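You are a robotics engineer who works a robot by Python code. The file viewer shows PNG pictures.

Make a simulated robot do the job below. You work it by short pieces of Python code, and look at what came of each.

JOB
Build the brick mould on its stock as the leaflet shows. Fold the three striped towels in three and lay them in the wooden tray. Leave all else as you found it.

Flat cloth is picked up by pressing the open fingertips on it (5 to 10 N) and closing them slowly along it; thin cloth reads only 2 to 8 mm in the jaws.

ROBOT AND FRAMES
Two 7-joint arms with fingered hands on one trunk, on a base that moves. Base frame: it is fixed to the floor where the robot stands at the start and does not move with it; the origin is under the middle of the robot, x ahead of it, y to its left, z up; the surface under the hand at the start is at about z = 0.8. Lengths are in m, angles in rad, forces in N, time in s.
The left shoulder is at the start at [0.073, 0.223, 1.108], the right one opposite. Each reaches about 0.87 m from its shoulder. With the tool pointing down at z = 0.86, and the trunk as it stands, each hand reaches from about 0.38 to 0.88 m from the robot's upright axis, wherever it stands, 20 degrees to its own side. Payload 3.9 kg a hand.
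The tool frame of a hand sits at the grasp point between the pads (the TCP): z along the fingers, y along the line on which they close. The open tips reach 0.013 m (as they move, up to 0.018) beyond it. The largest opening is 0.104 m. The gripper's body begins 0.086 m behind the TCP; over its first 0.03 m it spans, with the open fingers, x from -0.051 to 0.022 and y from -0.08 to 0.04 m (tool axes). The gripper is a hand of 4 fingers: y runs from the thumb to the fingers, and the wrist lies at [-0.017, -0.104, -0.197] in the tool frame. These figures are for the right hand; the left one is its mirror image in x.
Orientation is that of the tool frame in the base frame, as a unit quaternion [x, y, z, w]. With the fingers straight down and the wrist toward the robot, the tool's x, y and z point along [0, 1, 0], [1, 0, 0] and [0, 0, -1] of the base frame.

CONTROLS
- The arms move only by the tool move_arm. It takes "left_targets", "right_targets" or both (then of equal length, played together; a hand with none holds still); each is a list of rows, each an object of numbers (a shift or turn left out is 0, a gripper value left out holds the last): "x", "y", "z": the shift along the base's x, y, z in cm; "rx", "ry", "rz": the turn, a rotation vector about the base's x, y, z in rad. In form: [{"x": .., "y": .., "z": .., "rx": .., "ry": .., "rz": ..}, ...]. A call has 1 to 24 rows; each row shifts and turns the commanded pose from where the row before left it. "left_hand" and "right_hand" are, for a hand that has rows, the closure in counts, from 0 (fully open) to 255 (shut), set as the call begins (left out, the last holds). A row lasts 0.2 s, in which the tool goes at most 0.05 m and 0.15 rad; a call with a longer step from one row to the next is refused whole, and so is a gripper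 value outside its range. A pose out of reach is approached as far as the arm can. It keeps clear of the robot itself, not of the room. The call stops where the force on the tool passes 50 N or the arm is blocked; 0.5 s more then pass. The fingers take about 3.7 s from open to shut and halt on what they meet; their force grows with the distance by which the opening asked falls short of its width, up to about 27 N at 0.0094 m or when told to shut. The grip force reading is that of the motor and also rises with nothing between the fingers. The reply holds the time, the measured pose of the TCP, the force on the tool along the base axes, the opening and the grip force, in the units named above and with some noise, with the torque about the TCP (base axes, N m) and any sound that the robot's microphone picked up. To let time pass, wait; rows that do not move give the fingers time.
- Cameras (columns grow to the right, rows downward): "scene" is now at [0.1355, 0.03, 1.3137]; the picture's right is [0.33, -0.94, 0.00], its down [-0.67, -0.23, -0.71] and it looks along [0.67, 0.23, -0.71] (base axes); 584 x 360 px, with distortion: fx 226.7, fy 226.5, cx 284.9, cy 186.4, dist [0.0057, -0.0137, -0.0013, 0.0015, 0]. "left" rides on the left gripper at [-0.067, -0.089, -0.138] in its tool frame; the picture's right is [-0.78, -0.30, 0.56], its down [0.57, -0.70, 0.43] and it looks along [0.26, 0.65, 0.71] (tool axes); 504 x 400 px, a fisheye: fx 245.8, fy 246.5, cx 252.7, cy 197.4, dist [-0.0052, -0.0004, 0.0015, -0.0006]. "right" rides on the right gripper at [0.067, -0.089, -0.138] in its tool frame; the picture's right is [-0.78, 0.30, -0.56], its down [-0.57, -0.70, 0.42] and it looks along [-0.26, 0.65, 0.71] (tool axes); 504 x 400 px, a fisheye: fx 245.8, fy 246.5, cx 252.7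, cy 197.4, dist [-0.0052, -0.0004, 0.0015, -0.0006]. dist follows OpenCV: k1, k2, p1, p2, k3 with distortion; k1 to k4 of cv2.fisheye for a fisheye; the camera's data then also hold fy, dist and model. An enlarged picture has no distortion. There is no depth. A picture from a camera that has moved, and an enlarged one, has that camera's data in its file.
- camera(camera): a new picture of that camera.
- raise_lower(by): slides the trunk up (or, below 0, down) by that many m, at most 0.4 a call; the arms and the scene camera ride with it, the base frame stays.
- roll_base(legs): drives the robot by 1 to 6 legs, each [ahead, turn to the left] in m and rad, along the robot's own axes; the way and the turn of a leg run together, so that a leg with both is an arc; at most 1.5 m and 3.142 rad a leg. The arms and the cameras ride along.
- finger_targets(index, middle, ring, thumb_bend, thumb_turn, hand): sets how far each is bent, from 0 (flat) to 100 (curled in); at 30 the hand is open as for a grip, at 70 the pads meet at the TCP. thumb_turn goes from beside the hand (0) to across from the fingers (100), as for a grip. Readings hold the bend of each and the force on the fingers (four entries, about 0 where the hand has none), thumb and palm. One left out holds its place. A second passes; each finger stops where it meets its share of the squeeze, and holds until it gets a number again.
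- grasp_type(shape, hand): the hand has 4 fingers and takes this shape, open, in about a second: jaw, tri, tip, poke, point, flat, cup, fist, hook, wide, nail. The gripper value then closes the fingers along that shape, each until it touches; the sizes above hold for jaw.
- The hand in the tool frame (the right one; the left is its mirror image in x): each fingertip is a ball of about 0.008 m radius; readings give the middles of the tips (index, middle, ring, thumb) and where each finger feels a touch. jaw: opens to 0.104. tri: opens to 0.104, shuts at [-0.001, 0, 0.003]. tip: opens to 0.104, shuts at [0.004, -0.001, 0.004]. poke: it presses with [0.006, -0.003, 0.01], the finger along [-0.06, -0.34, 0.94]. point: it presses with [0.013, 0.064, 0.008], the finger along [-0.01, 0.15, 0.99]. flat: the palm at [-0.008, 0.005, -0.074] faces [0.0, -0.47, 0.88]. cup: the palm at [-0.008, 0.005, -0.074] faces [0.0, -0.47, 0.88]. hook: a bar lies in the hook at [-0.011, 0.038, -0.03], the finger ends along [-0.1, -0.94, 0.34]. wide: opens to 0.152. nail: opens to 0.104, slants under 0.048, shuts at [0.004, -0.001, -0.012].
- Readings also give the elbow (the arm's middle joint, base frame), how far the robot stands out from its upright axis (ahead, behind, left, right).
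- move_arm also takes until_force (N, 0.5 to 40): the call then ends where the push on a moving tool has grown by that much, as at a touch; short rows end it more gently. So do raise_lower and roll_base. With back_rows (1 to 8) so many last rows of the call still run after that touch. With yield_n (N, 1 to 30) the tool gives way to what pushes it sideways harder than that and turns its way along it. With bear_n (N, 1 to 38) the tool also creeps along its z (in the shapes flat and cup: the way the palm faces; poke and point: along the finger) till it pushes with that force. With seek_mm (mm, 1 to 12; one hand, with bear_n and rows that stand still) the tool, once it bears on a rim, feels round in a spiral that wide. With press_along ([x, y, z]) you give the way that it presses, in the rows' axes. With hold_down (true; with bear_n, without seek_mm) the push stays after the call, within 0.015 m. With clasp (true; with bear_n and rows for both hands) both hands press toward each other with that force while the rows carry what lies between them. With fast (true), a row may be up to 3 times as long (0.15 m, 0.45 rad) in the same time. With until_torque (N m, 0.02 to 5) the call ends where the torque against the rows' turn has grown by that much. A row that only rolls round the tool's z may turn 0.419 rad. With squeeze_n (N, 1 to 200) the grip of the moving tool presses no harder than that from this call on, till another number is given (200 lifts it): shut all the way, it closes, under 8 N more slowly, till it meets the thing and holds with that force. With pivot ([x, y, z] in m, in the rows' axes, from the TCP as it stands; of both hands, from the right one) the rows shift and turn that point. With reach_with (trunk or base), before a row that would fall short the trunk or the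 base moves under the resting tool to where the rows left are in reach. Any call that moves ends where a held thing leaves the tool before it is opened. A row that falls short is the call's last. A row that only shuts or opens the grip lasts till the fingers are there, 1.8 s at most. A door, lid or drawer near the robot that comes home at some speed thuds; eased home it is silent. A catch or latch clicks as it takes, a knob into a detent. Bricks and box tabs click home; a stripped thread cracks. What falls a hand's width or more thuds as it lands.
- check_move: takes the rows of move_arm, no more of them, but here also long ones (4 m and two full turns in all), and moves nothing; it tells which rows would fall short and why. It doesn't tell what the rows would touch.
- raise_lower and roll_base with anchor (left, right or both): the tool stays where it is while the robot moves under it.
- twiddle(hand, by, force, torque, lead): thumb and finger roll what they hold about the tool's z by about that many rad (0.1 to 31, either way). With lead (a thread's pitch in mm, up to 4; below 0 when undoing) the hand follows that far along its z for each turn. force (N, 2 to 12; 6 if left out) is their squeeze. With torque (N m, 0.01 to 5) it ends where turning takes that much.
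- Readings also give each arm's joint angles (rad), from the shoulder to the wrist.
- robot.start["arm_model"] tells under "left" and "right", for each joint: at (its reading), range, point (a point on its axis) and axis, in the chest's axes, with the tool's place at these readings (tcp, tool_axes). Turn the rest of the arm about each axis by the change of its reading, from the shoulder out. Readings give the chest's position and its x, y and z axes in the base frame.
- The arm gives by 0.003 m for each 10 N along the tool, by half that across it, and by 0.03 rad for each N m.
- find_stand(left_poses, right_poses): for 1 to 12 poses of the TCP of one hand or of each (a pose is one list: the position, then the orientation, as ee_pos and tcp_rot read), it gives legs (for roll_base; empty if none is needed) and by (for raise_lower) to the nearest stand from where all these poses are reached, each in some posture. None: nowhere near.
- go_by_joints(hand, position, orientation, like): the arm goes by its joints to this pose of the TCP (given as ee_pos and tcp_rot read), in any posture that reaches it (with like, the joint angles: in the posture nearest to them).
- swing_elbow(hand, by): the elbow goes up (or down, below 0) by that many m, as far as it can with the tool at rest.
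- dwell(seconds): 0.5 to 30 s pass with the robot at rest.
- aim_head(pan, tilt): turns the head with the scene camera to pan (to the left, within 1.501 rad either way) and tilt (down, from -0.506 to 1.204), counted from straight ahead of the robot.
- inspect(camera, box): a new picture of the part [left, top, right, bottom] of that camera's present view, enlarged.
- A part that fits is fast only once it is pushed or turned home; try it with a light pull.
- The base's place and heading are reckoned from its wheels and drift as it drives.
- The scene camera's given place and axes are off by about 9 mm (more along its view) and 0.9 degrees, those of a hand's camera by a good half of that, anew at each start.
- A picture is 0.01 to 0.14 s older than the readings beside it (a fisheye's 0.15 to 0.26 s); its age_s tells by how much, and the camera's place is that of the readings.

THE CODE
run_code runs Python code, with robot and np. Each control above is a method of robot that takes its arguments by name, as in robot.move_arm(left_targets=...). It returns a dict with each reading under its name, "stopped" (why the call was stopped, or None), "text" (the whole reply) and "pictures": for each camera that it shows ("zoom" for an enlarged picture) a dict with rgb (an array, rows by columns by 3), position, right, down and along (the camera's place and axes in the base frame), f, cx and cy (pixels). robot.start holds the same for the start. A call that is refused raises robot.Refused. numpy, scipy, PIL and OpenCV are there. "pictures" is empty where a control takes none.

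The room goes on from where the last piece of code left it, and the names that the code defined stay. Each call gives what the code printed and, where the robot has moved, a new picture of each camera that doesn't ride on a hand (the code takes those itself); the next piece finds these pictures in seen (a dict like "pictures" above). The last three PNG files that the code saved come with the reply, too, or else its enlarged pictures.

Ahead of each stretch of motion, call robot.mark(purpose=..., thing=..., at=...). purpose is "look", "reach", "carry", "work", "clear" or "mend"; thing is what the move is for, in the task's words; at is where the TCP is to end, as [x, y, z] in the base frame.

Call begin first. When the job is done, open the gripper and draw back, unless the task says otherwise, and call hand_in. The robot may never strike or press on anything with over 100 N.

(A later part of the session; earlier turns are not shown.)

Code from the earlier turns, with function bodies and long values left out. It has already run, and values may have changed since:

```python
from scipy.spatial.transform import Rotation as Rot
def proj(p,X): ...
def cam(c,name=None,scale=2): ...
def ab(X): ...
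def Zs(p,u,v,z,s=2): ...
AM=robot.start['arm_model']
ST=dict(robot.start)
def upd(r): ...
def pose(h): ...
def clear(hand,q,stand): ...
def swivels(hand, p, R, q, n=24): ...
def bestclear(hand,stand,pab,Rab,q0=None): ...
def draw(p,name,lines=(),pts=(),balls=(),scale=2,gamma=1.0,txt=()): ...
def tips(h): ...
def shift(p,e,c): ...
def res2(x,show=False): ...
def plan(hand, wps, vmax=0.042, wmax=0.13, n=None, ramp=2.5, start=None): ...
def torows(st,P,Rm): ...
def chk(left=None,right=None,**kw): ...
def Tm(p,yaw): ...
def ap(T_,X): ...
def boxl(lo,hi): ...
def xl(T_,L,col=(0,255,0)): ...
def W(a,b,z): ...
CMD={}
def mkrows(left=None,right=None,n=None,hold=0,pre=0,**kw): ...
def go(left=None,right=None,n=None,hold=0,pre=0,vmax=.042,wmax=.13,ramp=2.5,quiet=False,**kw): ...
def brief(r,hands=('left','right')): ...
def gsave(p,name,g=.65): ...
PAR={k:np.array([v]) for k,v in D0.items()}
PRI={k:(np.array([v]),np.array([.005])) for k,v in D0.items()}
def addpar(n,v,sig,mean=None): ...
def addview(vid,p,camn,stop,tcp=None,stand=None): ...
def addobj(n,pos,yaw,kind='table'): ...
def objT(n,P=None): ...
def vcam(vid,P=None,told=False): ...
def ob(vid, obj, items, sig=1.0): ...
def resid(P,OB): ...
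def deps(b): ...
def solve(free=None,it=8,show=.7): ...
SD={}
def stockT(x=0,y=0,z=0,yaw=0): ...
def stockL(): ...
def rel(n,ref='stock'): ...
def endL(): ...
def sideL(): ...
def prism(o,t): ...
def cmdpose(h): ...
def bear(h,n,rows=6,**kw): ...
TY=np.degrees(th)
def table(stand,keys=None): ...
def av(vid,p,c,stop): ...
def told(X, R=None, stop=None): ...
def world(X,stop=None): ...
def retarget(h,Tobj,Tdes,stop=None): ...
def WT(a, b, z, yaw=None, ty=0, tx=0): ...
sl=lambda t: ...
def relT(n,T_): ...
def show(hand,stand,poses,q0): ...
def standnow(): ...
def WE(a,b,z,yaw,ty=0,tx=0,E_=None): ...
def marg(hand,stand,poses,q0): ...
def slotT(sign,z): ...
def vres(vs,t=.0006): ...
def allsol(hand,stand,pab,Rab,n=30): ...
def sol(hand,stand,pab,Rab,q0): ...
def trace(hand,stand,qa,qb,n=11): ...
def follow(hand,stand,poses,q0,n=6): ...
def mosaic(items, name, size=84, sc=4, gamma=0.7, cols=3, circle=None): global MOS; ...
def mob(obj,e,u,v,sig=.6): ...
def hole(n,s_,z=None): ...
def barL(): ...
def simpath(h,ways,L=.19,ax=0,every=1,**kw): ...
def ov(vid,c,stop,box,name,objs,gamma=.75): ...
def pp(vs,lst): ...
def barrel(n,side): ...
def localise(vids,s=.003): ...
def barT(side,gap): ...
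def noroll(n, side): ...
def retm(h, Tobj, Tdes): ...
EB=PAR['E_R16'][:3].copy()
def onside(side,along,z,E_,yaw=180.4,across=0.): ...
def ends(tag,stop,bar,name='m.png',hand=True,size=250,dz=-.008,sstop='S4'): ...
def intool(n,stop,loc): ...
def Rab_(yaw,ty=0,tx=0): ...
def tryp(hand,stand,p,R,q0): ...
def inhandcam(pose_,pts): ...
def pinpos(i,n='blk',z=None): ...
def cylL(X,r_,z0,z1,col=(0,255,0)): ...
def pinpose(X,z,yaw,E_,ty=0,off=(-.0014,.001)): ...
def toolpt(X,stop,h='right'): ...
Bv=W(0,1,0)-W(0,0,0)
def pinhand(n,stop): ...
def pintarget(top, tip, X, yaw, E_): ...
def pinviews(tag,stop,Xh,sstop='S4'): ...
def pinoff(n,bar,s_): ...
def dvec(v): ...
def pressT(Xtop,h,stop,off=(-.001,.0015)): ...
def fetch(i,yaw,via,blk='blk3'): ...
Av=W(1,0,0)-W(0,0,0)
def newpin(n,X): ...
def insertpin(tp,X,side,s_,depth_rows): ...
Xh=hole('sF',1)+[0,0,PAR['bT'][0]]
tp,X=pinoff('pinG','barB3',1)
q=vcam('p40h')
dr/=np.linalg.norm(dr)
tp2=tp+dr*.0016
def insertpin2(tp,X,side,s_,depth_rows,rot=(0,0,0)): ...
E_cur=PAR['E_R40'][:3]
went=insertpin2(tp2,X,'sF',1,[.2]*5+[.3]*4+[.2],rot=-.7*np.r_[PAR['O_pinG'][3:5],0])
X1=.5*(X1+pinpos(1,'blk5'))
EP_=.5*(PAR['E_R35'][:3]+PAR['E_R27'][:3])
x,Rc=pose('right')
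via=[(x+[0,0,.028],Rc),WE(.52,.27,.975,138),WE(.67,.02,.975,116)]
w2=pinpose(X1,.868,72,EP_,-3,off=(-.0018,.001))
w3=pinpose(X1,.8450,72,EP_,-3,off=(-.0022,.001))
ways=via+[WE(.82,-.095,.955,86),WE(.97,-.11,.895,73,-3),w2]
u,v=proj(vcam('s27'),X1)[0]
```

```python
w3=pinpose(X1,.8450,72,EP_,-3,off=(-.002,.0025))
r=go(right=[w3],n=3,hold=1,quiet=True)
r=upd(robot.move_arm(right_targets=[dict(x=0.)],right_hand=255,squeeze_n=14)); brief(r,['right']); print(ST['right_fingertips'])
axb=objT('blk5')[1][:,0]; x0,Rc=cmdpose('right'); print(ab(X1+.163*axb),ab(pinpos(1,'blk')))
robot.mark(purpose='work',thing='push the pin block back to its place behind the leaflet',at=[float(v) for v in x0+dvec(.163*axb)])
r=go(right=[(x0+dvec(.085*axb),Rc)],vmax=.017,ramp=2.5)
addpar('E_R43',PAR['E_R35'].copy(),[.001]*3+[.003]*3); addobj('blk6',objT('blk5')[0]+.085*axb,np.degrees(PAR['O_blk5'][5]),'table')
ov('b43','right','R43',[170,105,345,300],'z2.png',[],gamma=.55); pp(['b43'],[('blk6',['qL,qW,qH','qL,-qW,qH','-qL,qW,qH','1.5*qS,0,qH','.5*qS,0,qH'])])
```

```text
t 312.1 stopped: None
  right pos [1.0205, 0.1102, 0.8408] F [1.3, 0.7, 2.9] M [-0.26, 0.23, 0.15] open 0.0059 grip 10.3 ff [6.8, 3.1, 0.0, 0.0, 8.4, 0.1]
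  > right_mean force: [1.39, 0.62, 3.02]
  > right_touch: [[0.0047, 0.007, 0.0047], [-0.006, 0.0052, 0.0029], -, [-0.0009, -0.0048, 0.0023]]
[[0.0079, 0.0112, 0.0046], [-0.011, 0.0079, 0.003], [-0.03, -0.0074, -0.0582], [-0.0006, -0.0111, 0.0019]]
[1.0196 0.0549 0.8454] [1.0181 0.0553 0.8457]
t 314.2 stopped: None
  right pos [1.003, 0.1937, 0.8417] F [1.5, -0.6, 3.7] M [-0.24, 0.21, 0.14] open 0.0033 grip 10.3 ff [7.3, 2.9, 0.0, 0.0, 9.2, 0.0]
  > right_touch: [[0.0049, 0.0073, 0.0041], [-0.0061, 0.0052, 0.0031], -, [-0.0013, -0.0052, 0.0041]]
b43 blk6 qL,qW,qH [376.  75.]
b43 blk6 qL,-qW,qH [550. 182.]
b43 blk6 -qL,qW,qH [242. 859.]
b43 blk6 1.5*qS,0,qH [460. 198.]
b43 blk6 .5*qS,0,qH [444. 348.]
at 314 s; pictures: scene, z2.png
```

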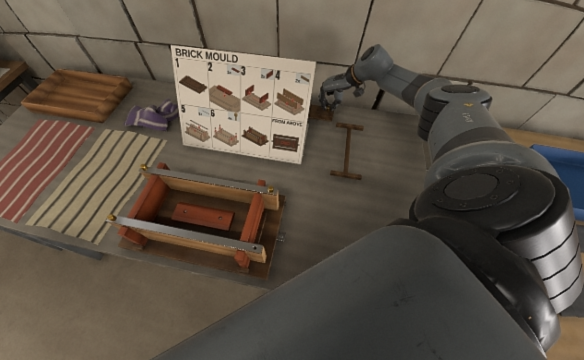

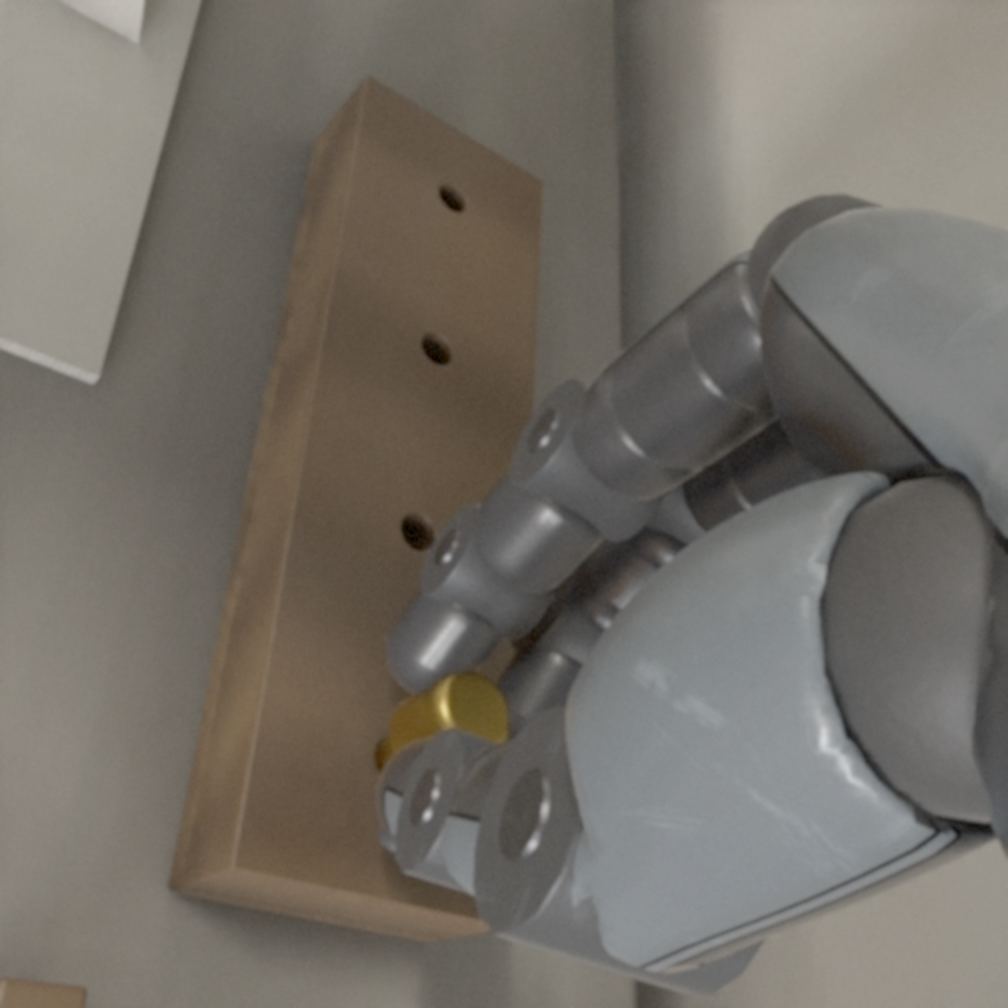

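```python
x1=x0+dvec(.165*axb-.001*Av)
ways=[(x1+[0,0,.025],Rc),(x1+dvec(-.012*Bv)+[0,0,.04],Rc),(x1+dvec(-.06*Bv-.01*Av)+[0,0,.055],Rc)]
r=go(right=[(x1,Rc)],vmax=.017,ramp=2.5)
simpath('right',ways,L=.02,vmax=.016,ramp=2)
Xh=hole('sF',-1)+[0,0,PAR['bT'][0]]
robot.mark(purpose='carry',thing='brass pin into the front strip\'s right hole',at=[float(v) for v in pinpose(Xh,.93,172,EB)[0]])
r=go(right=ways,vmax=.016,ramp=2); print(ST['right_fingertips'])
addpar('E_R44',PAR['E_R35'].copy(),[.001]*3+[.003]*3); Xp=world(pose('right')[0],'R44')
u,v=proj(vcam('s27'),Xp-[0,0,.025])[0]; ov('c44','scene','S4',[u-30,v-19,u+30,v+18],'z1.png',[],gamma=.55); ov('b44','right','R44',[200,220,270,290],'z2.png',[],gamma=.55)
pr=cam('right'); av('r44',pr,'right','R44'); draw(vcam('r44'),'r.png',lines=xl(objT('blk'),boxl((-.0844,-.0247,0),(.0844,.0247,.0244))),gamma=.55)
```

```text
t 315.9 stopped: None
  right pos [0.9861, 0.2718, 0.8414] F [1.8, -0.8, 4.9] M [-0.25, 0.21, 0.15] open 0.0033 grip 14.3 ff [10.3, 4.3, 0.0, 0.1, 13.4, 0.0]
  > right_touch: [[0.005, 0.0067, 0.0039], [-0.0067, 0.0043, 0.0032], -, [0.0, -0.005, 0.0023]]
rows 8
[1.02  0.056 0.846] leaf 0.182 m 0.44 [0.038 0.015 0.059] e 0.000 [ 0.88  0.94 -1.13  0.48 -0.85  0.83  1.84]
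[1.02  0.056 0.86 ] leaf 0.176 m 0.50 [0.034 0.015 0.072] e 0.000 [ 0.89  0.98 -1.15  0.53 -0.84  0.82  1.87]
[1.021 0.052 0.873] leaf 0.169 m 0.55 [0.033 0.015 0.086] e 0.000 [ 0.9   1.03 -1.17  0.59 -0.84  0.83  1.9 ]
[1.02  0.041 0.882] leaf 0.164 m 0.61 [0.04  0.016 0.095] e 0.000 [ 0.89  1.08 -1.17  0.65 -0.83  0.83  1.91]
[1.017 0.028 0.889] leaf 0.159 m 0.68 [0.051 0.019 0.101] e 0.000 [ 0.87  1.14 -1.18  0.71 -0.82  0.82  1.92]
[1.014 0.015 0.893] leaf 0.155 m 0.73 [0.063 0.021 0.106] e 0.000 [ 0.85  1.19 -1.18  0.77 -0.8   0.81  1.92]
[1.012 0.002 0.895] leaf 0.153 m 0.78 [0.075 0.024 0.108] e 0.000 [ 0.83  1.23 -1.18  0.81 -0.78  0.81  1.91]
[ 1.01  -0.004  0.896] leaf 0.153 m 0.79 [0.081 0.025 0.108] e 0.000 [ 0.82  1.25 -1.18  0.83 -0.76  0.8   1.9 ]
t 317.8 stopped: None
  right pos [0.9895, 0.2106, 0.8959] F [1.5, 0.4, 2.8] M [-0.26, 0.22, 0.15] open 0.0033 grip 14.2 ff [11.5, 3.9, 0.0, 0.1, 12.5, 0.0]
  > right_touch: [[0.0045, 0.0065, 0.0042], [-0.0061, 0.0052, 0.0027], -, [0.0002, -0.0048, 0.0028]]
[[0.0073, 0.0099, 0.004], [-0.0113, 0.0074, 0.0027], [-0.0299, -0.0046, -0.0642], [0.0006, -0.0112, 0.003]]
at 318 s; pictures: scene, z1.png, z2.png, r.png
```

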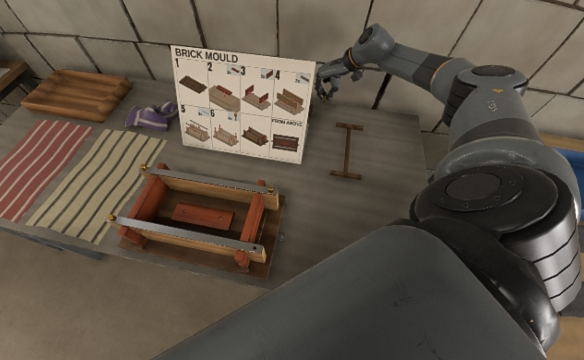

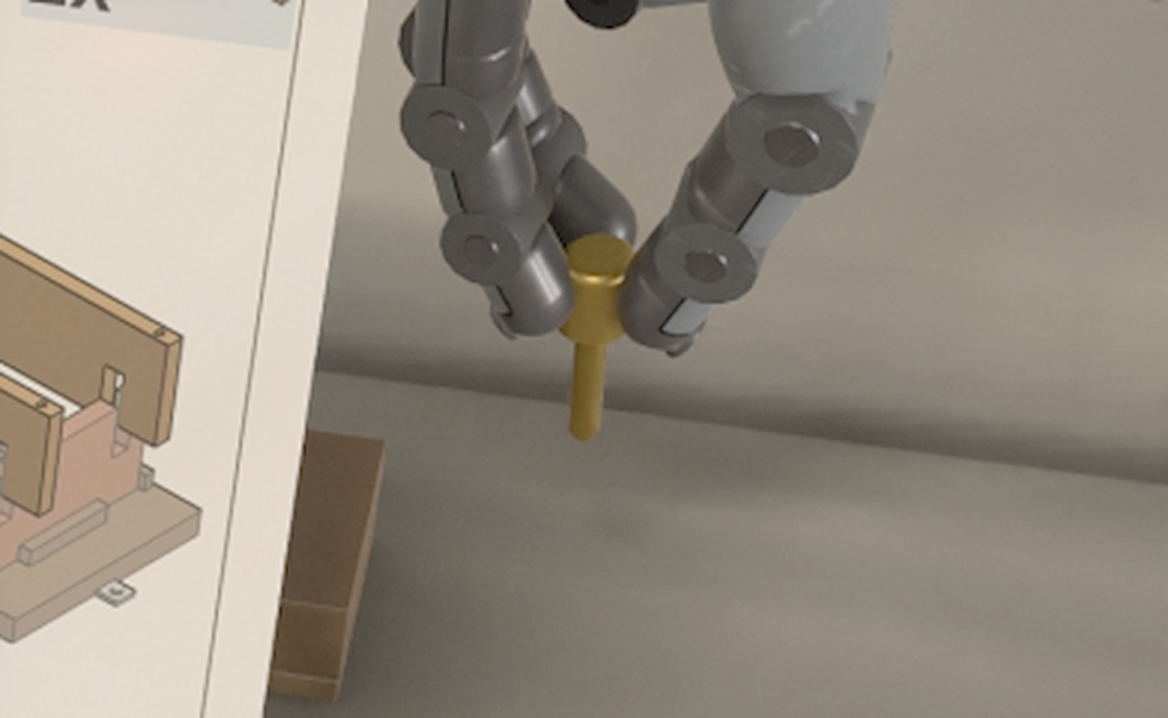

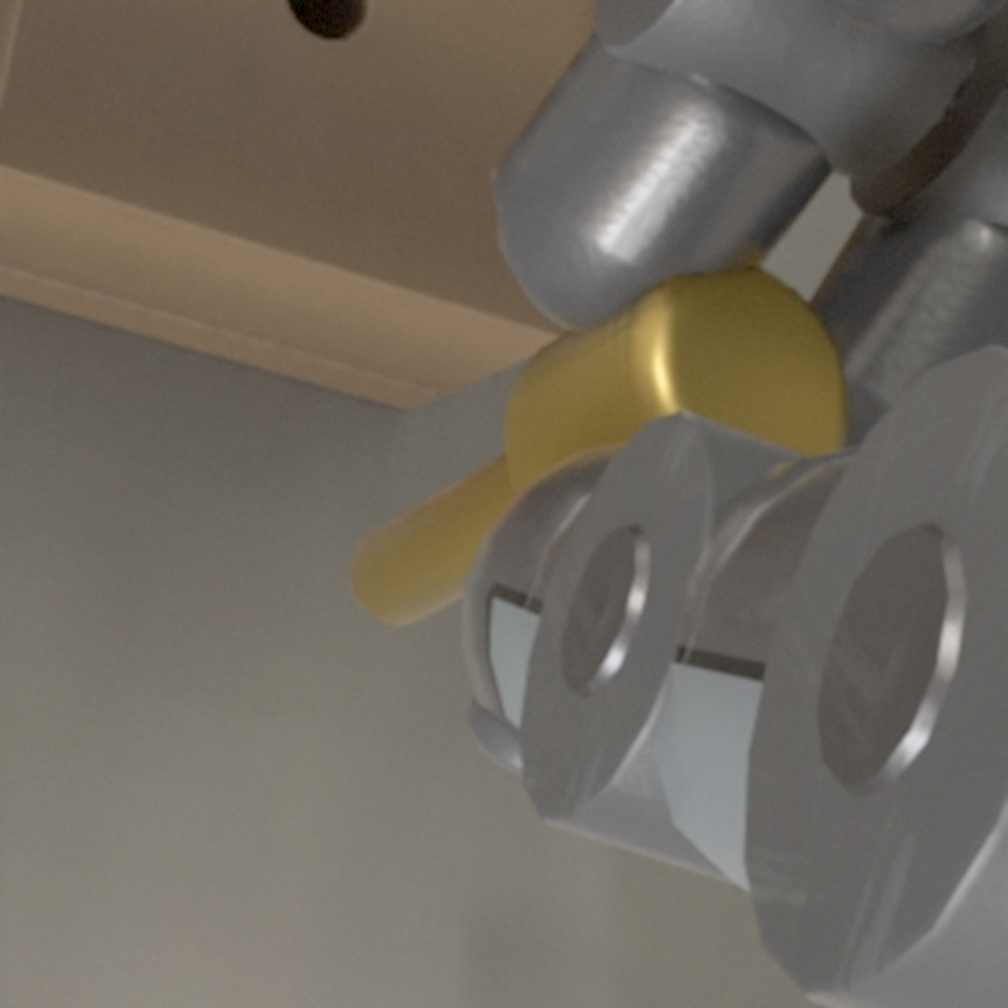

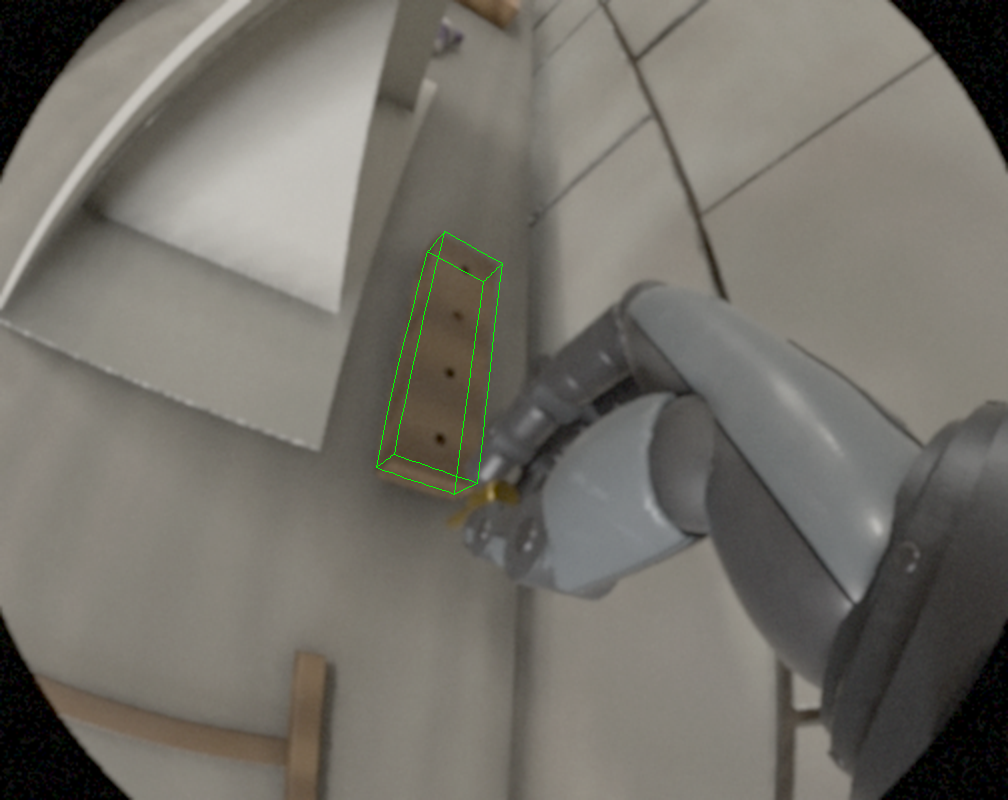

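```python
newpin('pinH',Xp); addobj('blk7',objT('blk')[0],np.degrees(PAR['O_blk'][5]),'table'); PRI['O_blk7'][1][5]=.01
ob('c44','pinH',{'0,0,0':(599,256),'0,0,-nL':(584,427)}); ob('b44','pinH',{'0,0,0':(750,372),'0,0,-nL':(393,578)})
ob('c44','blk7',{'-qL,-qW,qH':(385,440),'-qL,qW,qH':(350,609),'-qL,qW,0':(335,700)}); ob('b44','blk7',[('-qL,-qW,0',(402,410)),('-qL,qW,qH|-qL,-qW,qH',(10,165)),('-qL,qW,qH|-qL,-qW,qH',(545,325))])
solve(free=['O_pinH','O_blk7','E_R44'],show=.4); print(PAR['E_R44'].round(4),rel('blk7','blk'))
top,tip=pinhand('pinH','R44')
E6=.5*(PAR['E_R30']+PAR['E_R20']); print(E6.round(4))
tgt=pintarget(top,tip,Xh+[0,0,.007],174,E6)
ways=[WE(.94,-.06,.93,73),WE(.82,-.085,.97,88),WE(.67,-.02,.995,122),WE(.54,.06,.995,156),(tgt[0]+[.016,-.002,.016],tgt[1]),tgt]
simpath('right',ways,L=.02,every=2,vmax=.042,wmax=.13,ramp=3)
```

```text
n 10 rms mm 1.07 [('c44', 'pinH', '0,0,0', np.float64(1.6)), ('c44', 'pinH', '0,0,-nL', np.float64(1.5)), ('c44', 'blk7', '-qL,-qW,qH', np.float64(1.4)), ('c44', 'blk7', '-qL,qW,qH', np.float64(0.6)), ('c44', 'blk7', '-qL,qW,0', np.float64(1.9)), ('b44', 'blk7', '-qL,-qW,0', np.float64(0.5)), ('b44', 'blk7', '-qL,qW,qH|-qL,-qW,qH', np.float64(0.6))]
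[-0.0043 -0.0008  0.0042  0.0056  0.0063  0.0005] (array([-2. , -0.6, -0. ]), array([ 0.48, -0.  ,  0.01]))
top [-0.0008  0.0026 -0.0017] tip [-0.0014  0.0006  0.037 ] lean deg [-0.9 -3.1]
[ 0.0018 -0.0047 -0.0004 -0.0119  0.0046  0.0044]
rows 20
[ 1.003 -0.012  0.899] leaf 0.147 m 0.84 [0.087 0.032 0.111] e 0.000 [ 0.75  1.27 -1.07  0.87 -0.83  0.82  1.93]
[ 0.958 -0.051  0.92 ] leaf 0.121 m 1.05 [0.074 0.075 0.132] e 0.000 [ 0.62  1.51 -1.07  1.18 -0.7   0.76  1.93]
[ 0.886 -0.08   0.948] leaf 0.112 m 0.77 [0.064 0.149 0.16 ] e 0.000 [ 0.42  1.8  -1.    1.53 -0.5   0.72  1.75]
[ 0.809 -0.08   0.969] leaf 0.117 m 0.54 [0.069 0.209 0.182] e 0.000 [ 0.31  2.03 -0.99  1.83 -0.3   0.69  1.5 ]
[ 0.743 -0.054  0.983] leaf 0.124 m 0.48 [0.102 0.249 0.196] e 0.000 [ 0.36  2.09 -0.98  2.   -0.37  0.75  1.43]
[ 0.68  -0.022  0.991] leaf 0.159 m 0.40 [0.164 0.286 0.203] e 0.000 [ 0.39  2.04 -0.91  2.11 -0.53  0.82  1.47]
[0.623 0.013 0.991] leaf 0.204 m 0.36 [0.195 0.319 0.203] e 0.000 [ 0.4   1.84 -0.76  2.15 -0.8   0.95  1.62]
[0.569 0.05  0.991] leaf 0.255 m 0.35 [0.213 0.359 0.203] e 0.000 [ 0.58  1.56 -0.82  2.16 -1.04  1.13  1.77]
[0.503 0.074 0.987] leaf 0.315 m 0.32 [0.256 0.343 0.198] e 0.000 [ 0.8   1.35 -1.01  2.19 -1.13  1.19  1.8 ]
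[0.452 0.09  0.968] leaf 0.352 m 0.34 [0.268 0.329 0.178] e 0.000 [ 0.94  1.18 -1.2   2.18 -1.18  1.16  1.81]
[0.446 0.092 0.959] leaf 0.354 m 0.34 [0.266 0.327 0.17 ] e 0.000 [ 0.96  1.16 -1.25  2.17 -1.19  1.13  1.81]
at 318 s; pictures: none, as the robot has not moved
```

```python
r=go(right=ways,vmax=.042,wmax=.13,ramp=3); print(ST['right_fingertips'],ST['chest position'],ST['head pan, tilt'])
addpar('E_R45',E6.copy(),[.002]*3+[.004]*3); pinviews('p45','R45',Xh)
mosaic([('p45a','right','R45',ap(objT('stock'),[0,-.2159,.0059])),('p45b','right','R45',ap(objT('stock'),[-.1185,-.2036,.0203]))],'m.png',size=200,sc=2)
```

```text
t 322.2 stopped: None
  right pos [0.4172, 0.1816, 0.9595] F [-0.4, 0.0, -1.0] M [-0.03, 0.01, -0.01] open 0.0026 grip 14.3 ff [11.5, 3.0, 0.0, 0.1, 11.3, 0.1]
  > right_touch: [[0.0053, 0.0067, 0.0039], [-0.0058, 0.0053, 0.0039], -, [-0.0005, -0.0054, 0.0027]]
[[0.0073, 0.0099, 0.004], [-0.0119, 0.0092, 0.0038], [-0.0299, -0.0046, -0.0642], [0.0006, -0.0112, 0.003]] [0.2153, -0.0016, 1.2288] [-0.499, 1.052]
at 322 s; pictures: scene, z1.png, z2.png, m.png
```

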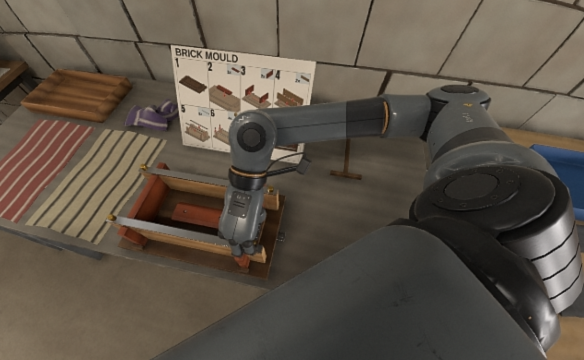

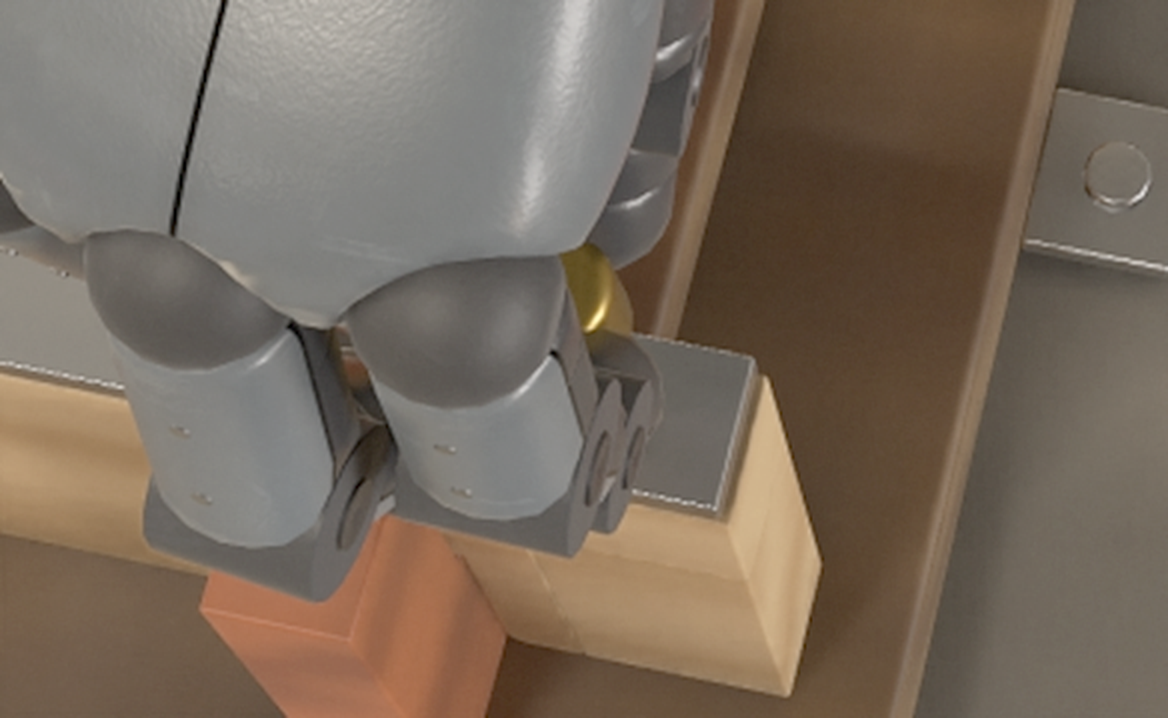

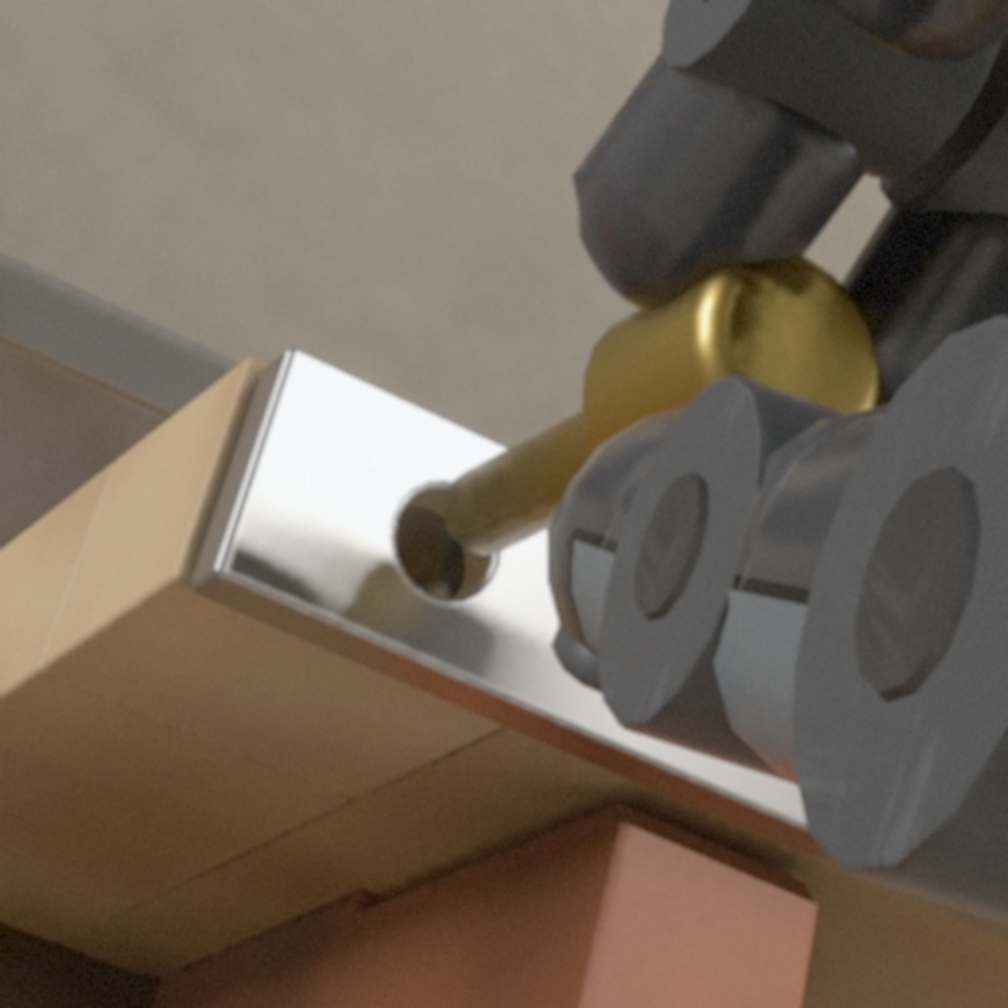

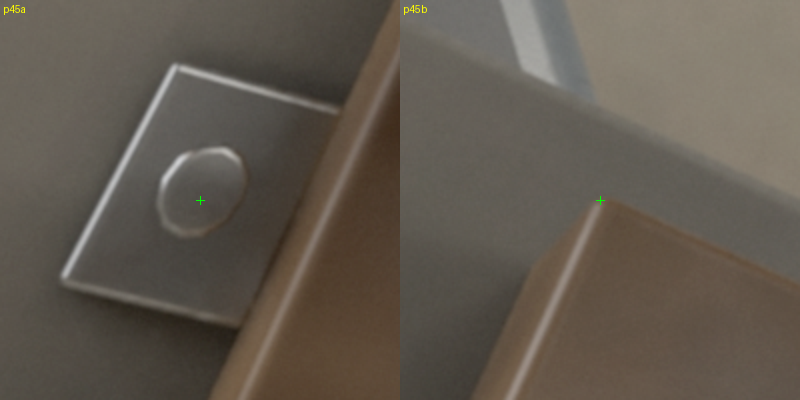

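```python
newpin('pinI',Xh+[0,0,.046]); PRI['O_pinI'][1][3:5]=.025; addobj('barB4',objT('barB3')[0],np.degrees(PAR['O_barB3'][5]),'flat'); PRI['O_barB4'][1][:]=[.001,.001,.0001,.0003,.0003,.005]
ob('p45s','pinI',{'0,0,0':(555,289)},1.5); ob('p45h','pinI',{'0,0,0':(793,343),'0,0,-nL':(477,515)})
ob('p45s','barB4',{'-bL,bW,bZ':(719,510),'-bL,-bW,bZ':(756,356)}); ob('p45s','sF',{'-gL,gT,gH':(724,524),'-gL,-gT,gH':(765,376),'-gL,gT,0':(789,697)}); ob('p45s','stock',{'0,-sy,sZ':(1117,175)})
ob('p45h','barB4',[('-gS,0,bZ',(446,541)),('-bL,bW,bZ',(293,349)),('-bL,-bW,bZ',(219,572)),('-bL,-bW,bZ|bL,-bW,bZ',(800,822))]); ob('p45h','sF',{'-gL,gT,gH':(248,358),'-gL,-gT,gH':(180,580)})
mob('stock','0,-sy,sZ',203,190); mob('stock','-sW,-sL,sH',604,197,1.5)
fr=localise(['p45s'])
solve(free=['O_pinI','E_R45','O_barB4']+fr,show=.4); print(PAR['E_R45'].round(4),SD['O_pinI'].round(4)); pinhand('pinI','R45'); tp,X=pinoff('pinI','barB4',-1); barrel('barB4','sF')
```

```text
n 17 rms mm 0.28 [('p45s', 'sF', '-gL,gT,gH', np.float64(0.7)), ('p45s', 'stock', '0,-sy,sZ', np.float64(0.6))]
[ 0.0028 -0.0049 -0.     -0.009   0.0057  0.0067] [0.0004 0.0004 0.0007 0.0093 0.0101 0.0001]
top [-0.0021  0.0024 -0.0001] tip [-0.0018  0.      0.0386] lean deg [ 0.4 -3.5]
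tip - hole (a,b,z) mm [ 0.  -0.5  5.8] lean [-1.2 -0.1]
1 hole offset mm (along,across,gap) [0.9 0.7 0.3]
-1 hole offset mm (along,across,gap) [ 0.9 -0.4  0.1]
(array([ 0.9,  0.2, 75.7]), array([ 0.17, -0.04,  0.04]))
at 322 s; pictures: none, as the robot has not moved
```

```python
E_cur=PAR['E_R45'][:3]
went=insertpin2(tp,X,'sF',-1,[.2]*5+[.3]*5,rot=-.6*np.r_[PAR['O_pinI'][3:5],0])
if went>.017:
    robot.mark(purpose='clear',thing='brass pin',at=[float(v) for v in pose('right')[0]+[0,0,.03]])
    r=upd(robot.move_arm(right_targets=[dict(x=0.)],right_hand=198)); brief(r,['right'])
pinviews('p46','R45',Xh-[0,0,.01])
for v,n_ in(('p46s','z1.png'),('p46h','z2.png')): draw(vcam(v),n_,lines=cylL(Xh,.007,Xh[2],Xh[2]+.0135),gamma=.6)
```

```text
t 325.5 stopped: None
  right pos [0.4172, 0.1811, 0.9318] F [-0.2, -0.3, -0.1] M [0.01, 0.03, -0.02] open 0.0026 grip 13.8 ff [11.7, 3.0, 0.0, 0.1, 11.2, 0.0]
  > right_touch: [[0.0047, 0.0071, 0.004], [-0.0063, 0.005, 0.0039], -, [-0.0002, -0.005, 0.0031]]
went down 0.0246
t 327.0 stopped: None
  right pos [0.4174, 0.1811, 0.9318] F [0.1, -0.1, 0.1] M [0.01, 0.0, -0.01] open 0.0215 grip 0.1 ff [0.1, 0.1, 0.0, 0.1, 0.0, 0.1]
  > right_mean force: [-0.01, -0.07, 0.03]
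at 327 s; pictures: scene, z1.png, z2.png
```

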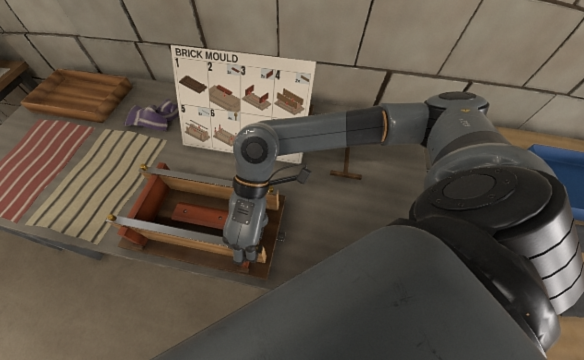

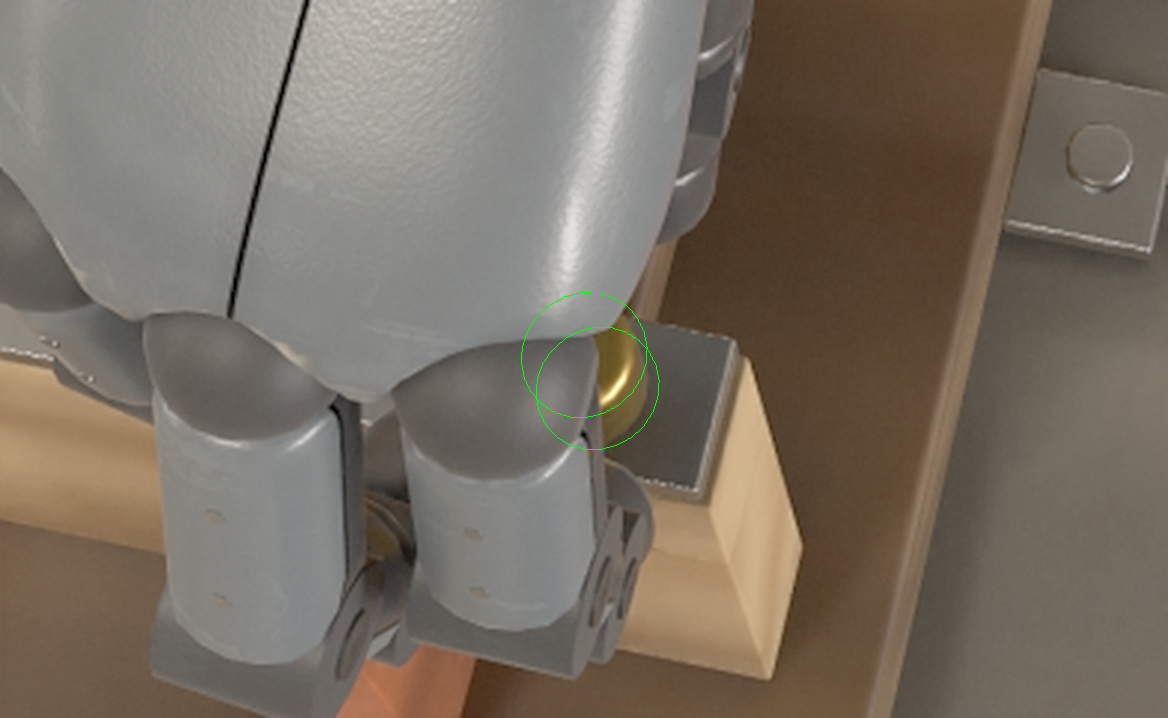

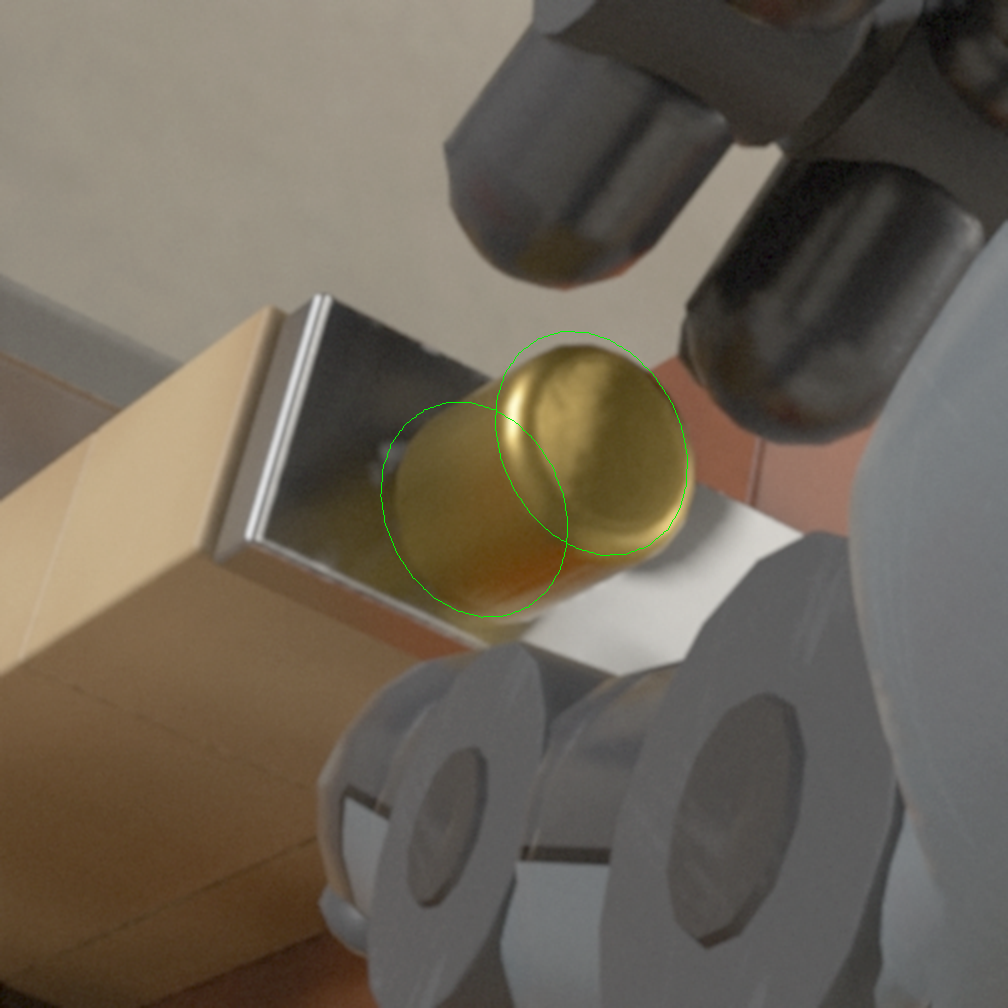

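```python
print(ST['left_joint angles'],ST['right_joint angles'],AM['right']['range'],AM['left']['range'],ST['trunk travel left (down, up)'],ST['stands out'])
print(pose('left')[0],ab(world(pose('left')[0])))
for h,sg in(('right',-1),('left',1)):
    print(h); allsol(h,(.10,.80,0,.12),(.42,.80+sg*.11,.82),Rab_(-sg*10)); print('  far'); allsol(h,(.10,.80,0,.12),(.87,.80+sg*.11,.82),Rab_(-sg*10))
ov('t1','scene','S4',[0,55,190,255],'z1.png',[],gamma=.7); ov('t2','scene','S4',[115,90,185,135],'z2.png',[],gamma=.7)
```

```text
[-0.063, 1.346, 0.295, 1.51, 1.955, -1.733, -1.429] [0.693, 1.058, -1.04, 2.135, -1.367, 1.25, 1.822] [[-1.15192, 2.96706], [-0.40143, 2.56563], [-2.56563, 2.56563], [0.03491, 2.51327], [-2.86234, 2.86234], [-2.00713, 2.00713], [-3.00197, 3.00197]] [[-1.15192, 2.96706], [-0.40143, 2.56563], [-2.56563, 2.56563], [0.03491, 2.51327], [-2.86234, 2.86234], [-2.00713, 2.00713], [-3.00197, 3.00197]] [-0.682, 0.258] [0.47, 0.24, 0.69, 0.51]
[0.0431 0.6535 1.0014] [0.1827 0.6346 1.0014]
right
    0.12 [-0.45  0.63 -0.84  2.39 -0.37 -1.14  0.78] [0.362 0.613 0.032] elbow [0.06 0.43 1.  ]
    0.07 [ 0.23  1.14 -1.4   2.44 -0.28 -1.22  1.5 ] [0.362 0.613 0.032] elbow [0.23 0.33 1.09]
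    0.06 [ 1.76  0.59 -2.32  2.4  -2.81  1.19 -0.65] [0.362 0.553 0.032] elbow [0.47 0.53 1.3 ]
  far
    0.73 [ 1.11  0.39 -1.32  0.76  0.95 -0.64  0.67] [0.16  0.163 0.032] elbow [0.45 0.55 1.12]
    0.63 [ 0.97  0.23 -0.77  0.67  0.59 -0.77  0.43] [0.16  0.163 0.032] elbow [0.44 0.58 1.09]
    0.42 [ 0.96  0.02 -0.17  0.55  0.16 -0.8   0.18] [0.159 0.163 0.032] elbow [0.43 0.62 1.08]
    0.22 [ 1.26 -0.18  1.41  0.31 -1.08 -0.63 -0.13] [0.159 0.163 0.032] elbow [0.45 0.66 1.13]
    0.14 [ 1.32 -0.26  1.95  0.76  2.19  0.63  2.29] [0.16  0.163 0.032] elbow [0.44 0.68 1.13]
left
    0.12 [-0.47  0.59 -0.82  2.39 -0.38 -1.14  0.75] [0.528 0.613 0.032] elbow [0.05 1.16 1.  ]
    0.09 [-0.02  1.03 -1.18  2.43 -0.31 -1.2   1.3 ] [0.528 0.613 0.032] elbow [0.18 1.26 1.06]
  far
    0.73 [ 1.14  0.4  -1.4   0.77  1.   -0.61  0.71] [0.386 0.163 0.032] elbow [0.46 1.05 1.13]
    0.42 [ 0.96  0.02 -0.17  0.55  0.16 -0.8   0.18] [0.386 0.163 0.032] elbow [0.43 0.98 1.08]
    0.22 [ 1.24 -0.18  1.32  0.32 -1.   -0.64 -0.13] [0.386 0.163 0.032] elbow [0.45 0.94 1.13]
    0.14 [ 1.31 -0.26  1.92  0.76  2.2   0.63  2.29] [0.386 0.163 0.032] elbow [0.44 0.92 1.13]
at 327 s; pictures: z1.png, z2.png
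```

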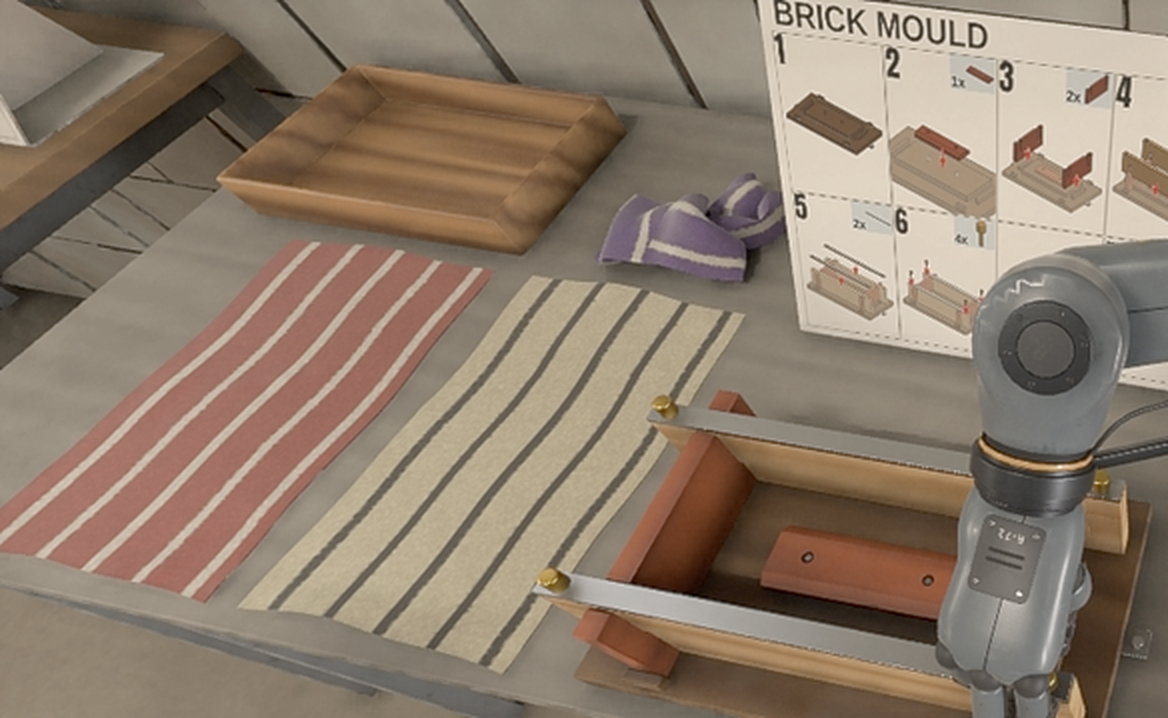

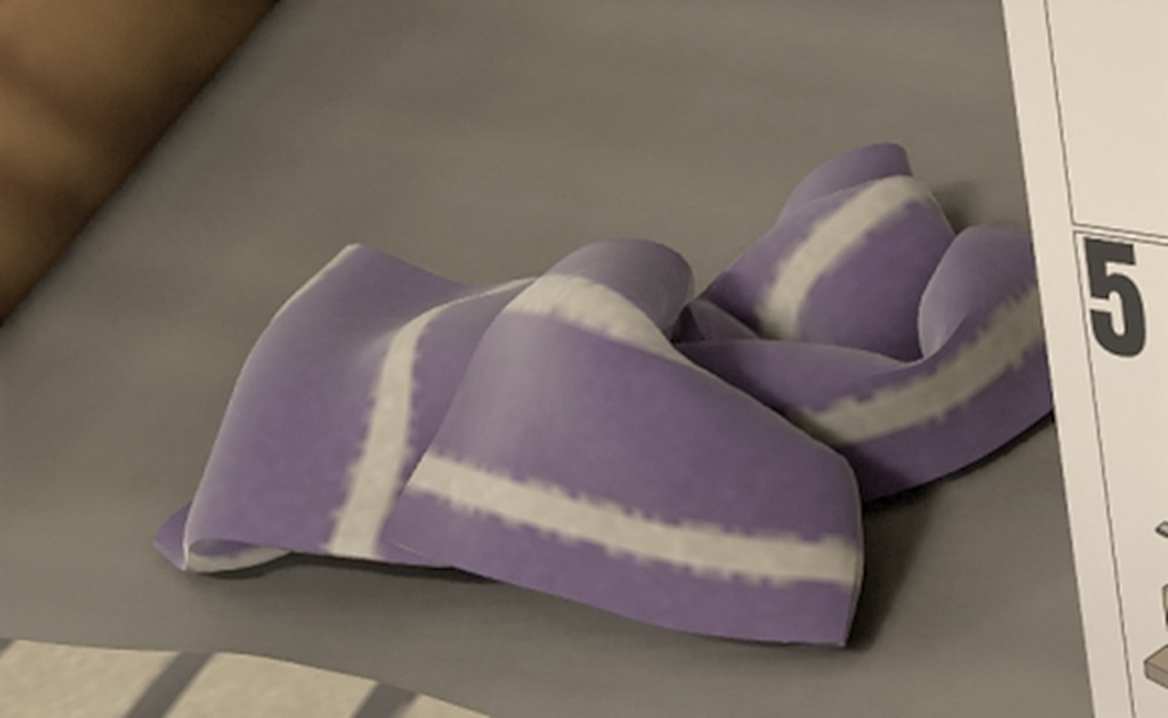

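```python
print(ST['t'],pose('right')[0],ST['right_opening'])
qn=np.array([-.2,.9,-1.1,2.3,-.3,-1.1,1.1]); qf=np.array([1.0,.35,-1.1,.75,.8,-.7,.6])
def best2(h,stand,p,R):
    o=[tryp(h,stand,p,R,q_) for q_ in(qn,qf,.5*(qn+qf))]; o=[t for t in o if t[1]<.003]
    return max(t[2] for t in o) if o else -1
for sa in(.02,.06,.10):
  for dz in(.06,.14,.22):
    for sb,bc in((.80,.94),(.80,.655),(.94,.94)):
        s_=(sa,sb,0,dz); out=[]
        for a_,z_ in((.40,.815),(.52,.94),(.76,.815),(.86,.84),(.98,.95)):
            out.append((round(best2('right',s_,(a_,bc-.105,z_),Rab_(8)),2),round(best2('left',s_,(a_,bc+.105,z_),Rab_(-8)),2)))
        print(s_,bc,out)
```

```text
327.0 [0.4174 0.1811 0.9318] 0.0215
(0.02, 0.8, 0, 0.06) 0.94 [(0.4, -1), (0.35, 0.12), (0.6, 1.17), (-1, -1), (-1, -1)]
(0.02, 0.8, 0, 0.06) 0.655 [(-1, 0.41), (0.12, 0.37), (1.18, 0.58), (-1, -1), (-1, -1)]
(0.02, 0.94, 0, 0.06) 0.94 [(0.09, 0.09), (0.14, 0.14), (0.93, 0.93), (-1, -1), (-1, -1)]
(0.02, 0.8, 0, 0.14) 0.94 [(0.56, 0.23), (0.48, 0.22), (0.35, 0.94), (-1, -1), (-1, -1)]
(0.02, 0.8, 0, 0.14) 0.655 [(0.24, 0.57), (0.22, 0.48), (0.94, 0.34), (-1, -1), (-1, -1)]
(0.02, 0.94, 0, 0.14) 0.94 [(0.28, 0.28), (0.27, 0.27), (0.79, 0.79), (-1, -1), (-1, -1)]
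(0.02, 0.8, 0, 0.22) 0.94 [(0.75, 0.51), (0.64, 0.38), (-1, 0.36), (-1, -1), (-1, -1)]
(0.02, 0.8, 0, 0.22) 0.655 [(0.51, 0.74), (0.38, 0.63), (0.34, -1), (-1, -1), (-1, -1)]
(0.02, 0.94, 0, 0.22) 0.94 [(0.54, 0.54), (0.44, 0.44), (-1, -1), (-1, -1), (-1, -1)]
(0.06, 0.8, 0, 0.06) 0.94 [(0.34, -1), (0.25, -1), (0.71, 1.08), (-1, 0.7), (-1, -1)]
(0.06, 0.8, 0, 0.06) 0.655 [(-1, 0.36), (-1, 0.26), (1.08, 0.7), (0.7, -1), (-1, -1)]
(0.06, 0.94, 0, 0.06) 0.94 [(0.02, 0.02), (0.02, 0.02), (1.01, 1.01), (0.64, 0.64), (-1, -1)]
(0.06, 0.8, 0, 0.14) 0.94 [(0.5, 0.18), (0.39, 0.1), (0.58, 1.15), (-1, -1), (-1, -1)]
(0.06, 0.8, 0, 0.14) 0.655 [(0.18, 0.52), (0.1, 0.38), (1.16, 0.56), (-1, -1), (-1, -1)]
(0.06, 0.94, 0, 0.14) 0.94 [(0.22, 0.22), (0.16, 0.16), (0.91, 0.91), (-1, -1), (-1, -1)]
(0.06, 0.8, 0, 0.22) 0.94 [(0.73, 0.46), (0.57, 0.27), (-1, 0.89), (-1, -1), (-1, -1)]
(0.06, 0.8, 0, 0.22) 0.655 [(0.46, 0.73), (0.27, 0.56), (0.89, -1), (-1, -1), (-1, -1)]
(0.06, 0.94, 0, 0.22) 0.94 [(0.48, 0.49), (0.33, 0.33), (0.74, 0.74), (-1, -1), (-1, -1)]
(0.1, 0.8, 0, 0.06) 0.94 [(0.3, -1), (0.12, -1), (0.79, 0.88), (0.55, 1.09), (-1, -1)]
(0.1, 0.8, 0, 0.06) 0.655 [(-1, 0.31), (-1, 0.13), (0.88, 0.77), (1.09, 0.54), (-1, -1)]
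(0.1, 0.94, 0, 0.06) 0.94 [(-1, -1), (-1, -1), (0.93, 0.93), (0.91, 0.91), (-1, -1)]
(0.1, 0.8, 0, 0.14) 0.94 [(0.46, 0.14), (0.32, -1), (0.67, 1.07), (-1, 0.86), (-1, -1)]
(0.1, 0.8, 0, 0.14) 0.655 [(0.15, 0.47), (-1, 0.32), (1.07, 0.66), (0.86, -1), (-1, -1)]
(0.1, 0.94, 0, 0.14) 0.94 [(0.17, 0.17), (0.08, 0.08), (0.99, 0.99), (0.77, 0.77), (-1, -1)]
(0.1, 0.8, 0, 0.22) 0.94 [(0.69, 0.42), (0.52, 0.18), (0.51, 1.09), (-1, -1), (-1, -1)]
(0.1, 0.8, 0, 0.22) 0.655 [(0.43, 0.7), (0.18, 0.53), (1.1, 0.49), (-1, -1), (-1, -1)]
(0.1, 0.94, 0, 0.22) 0.94 [(0.44, 0.44), (0.24, 0.24), (0.84, 0.84), (-1, -1), (-1, -1)]
at 327 s; pictures: none, as the robot has not moved
```

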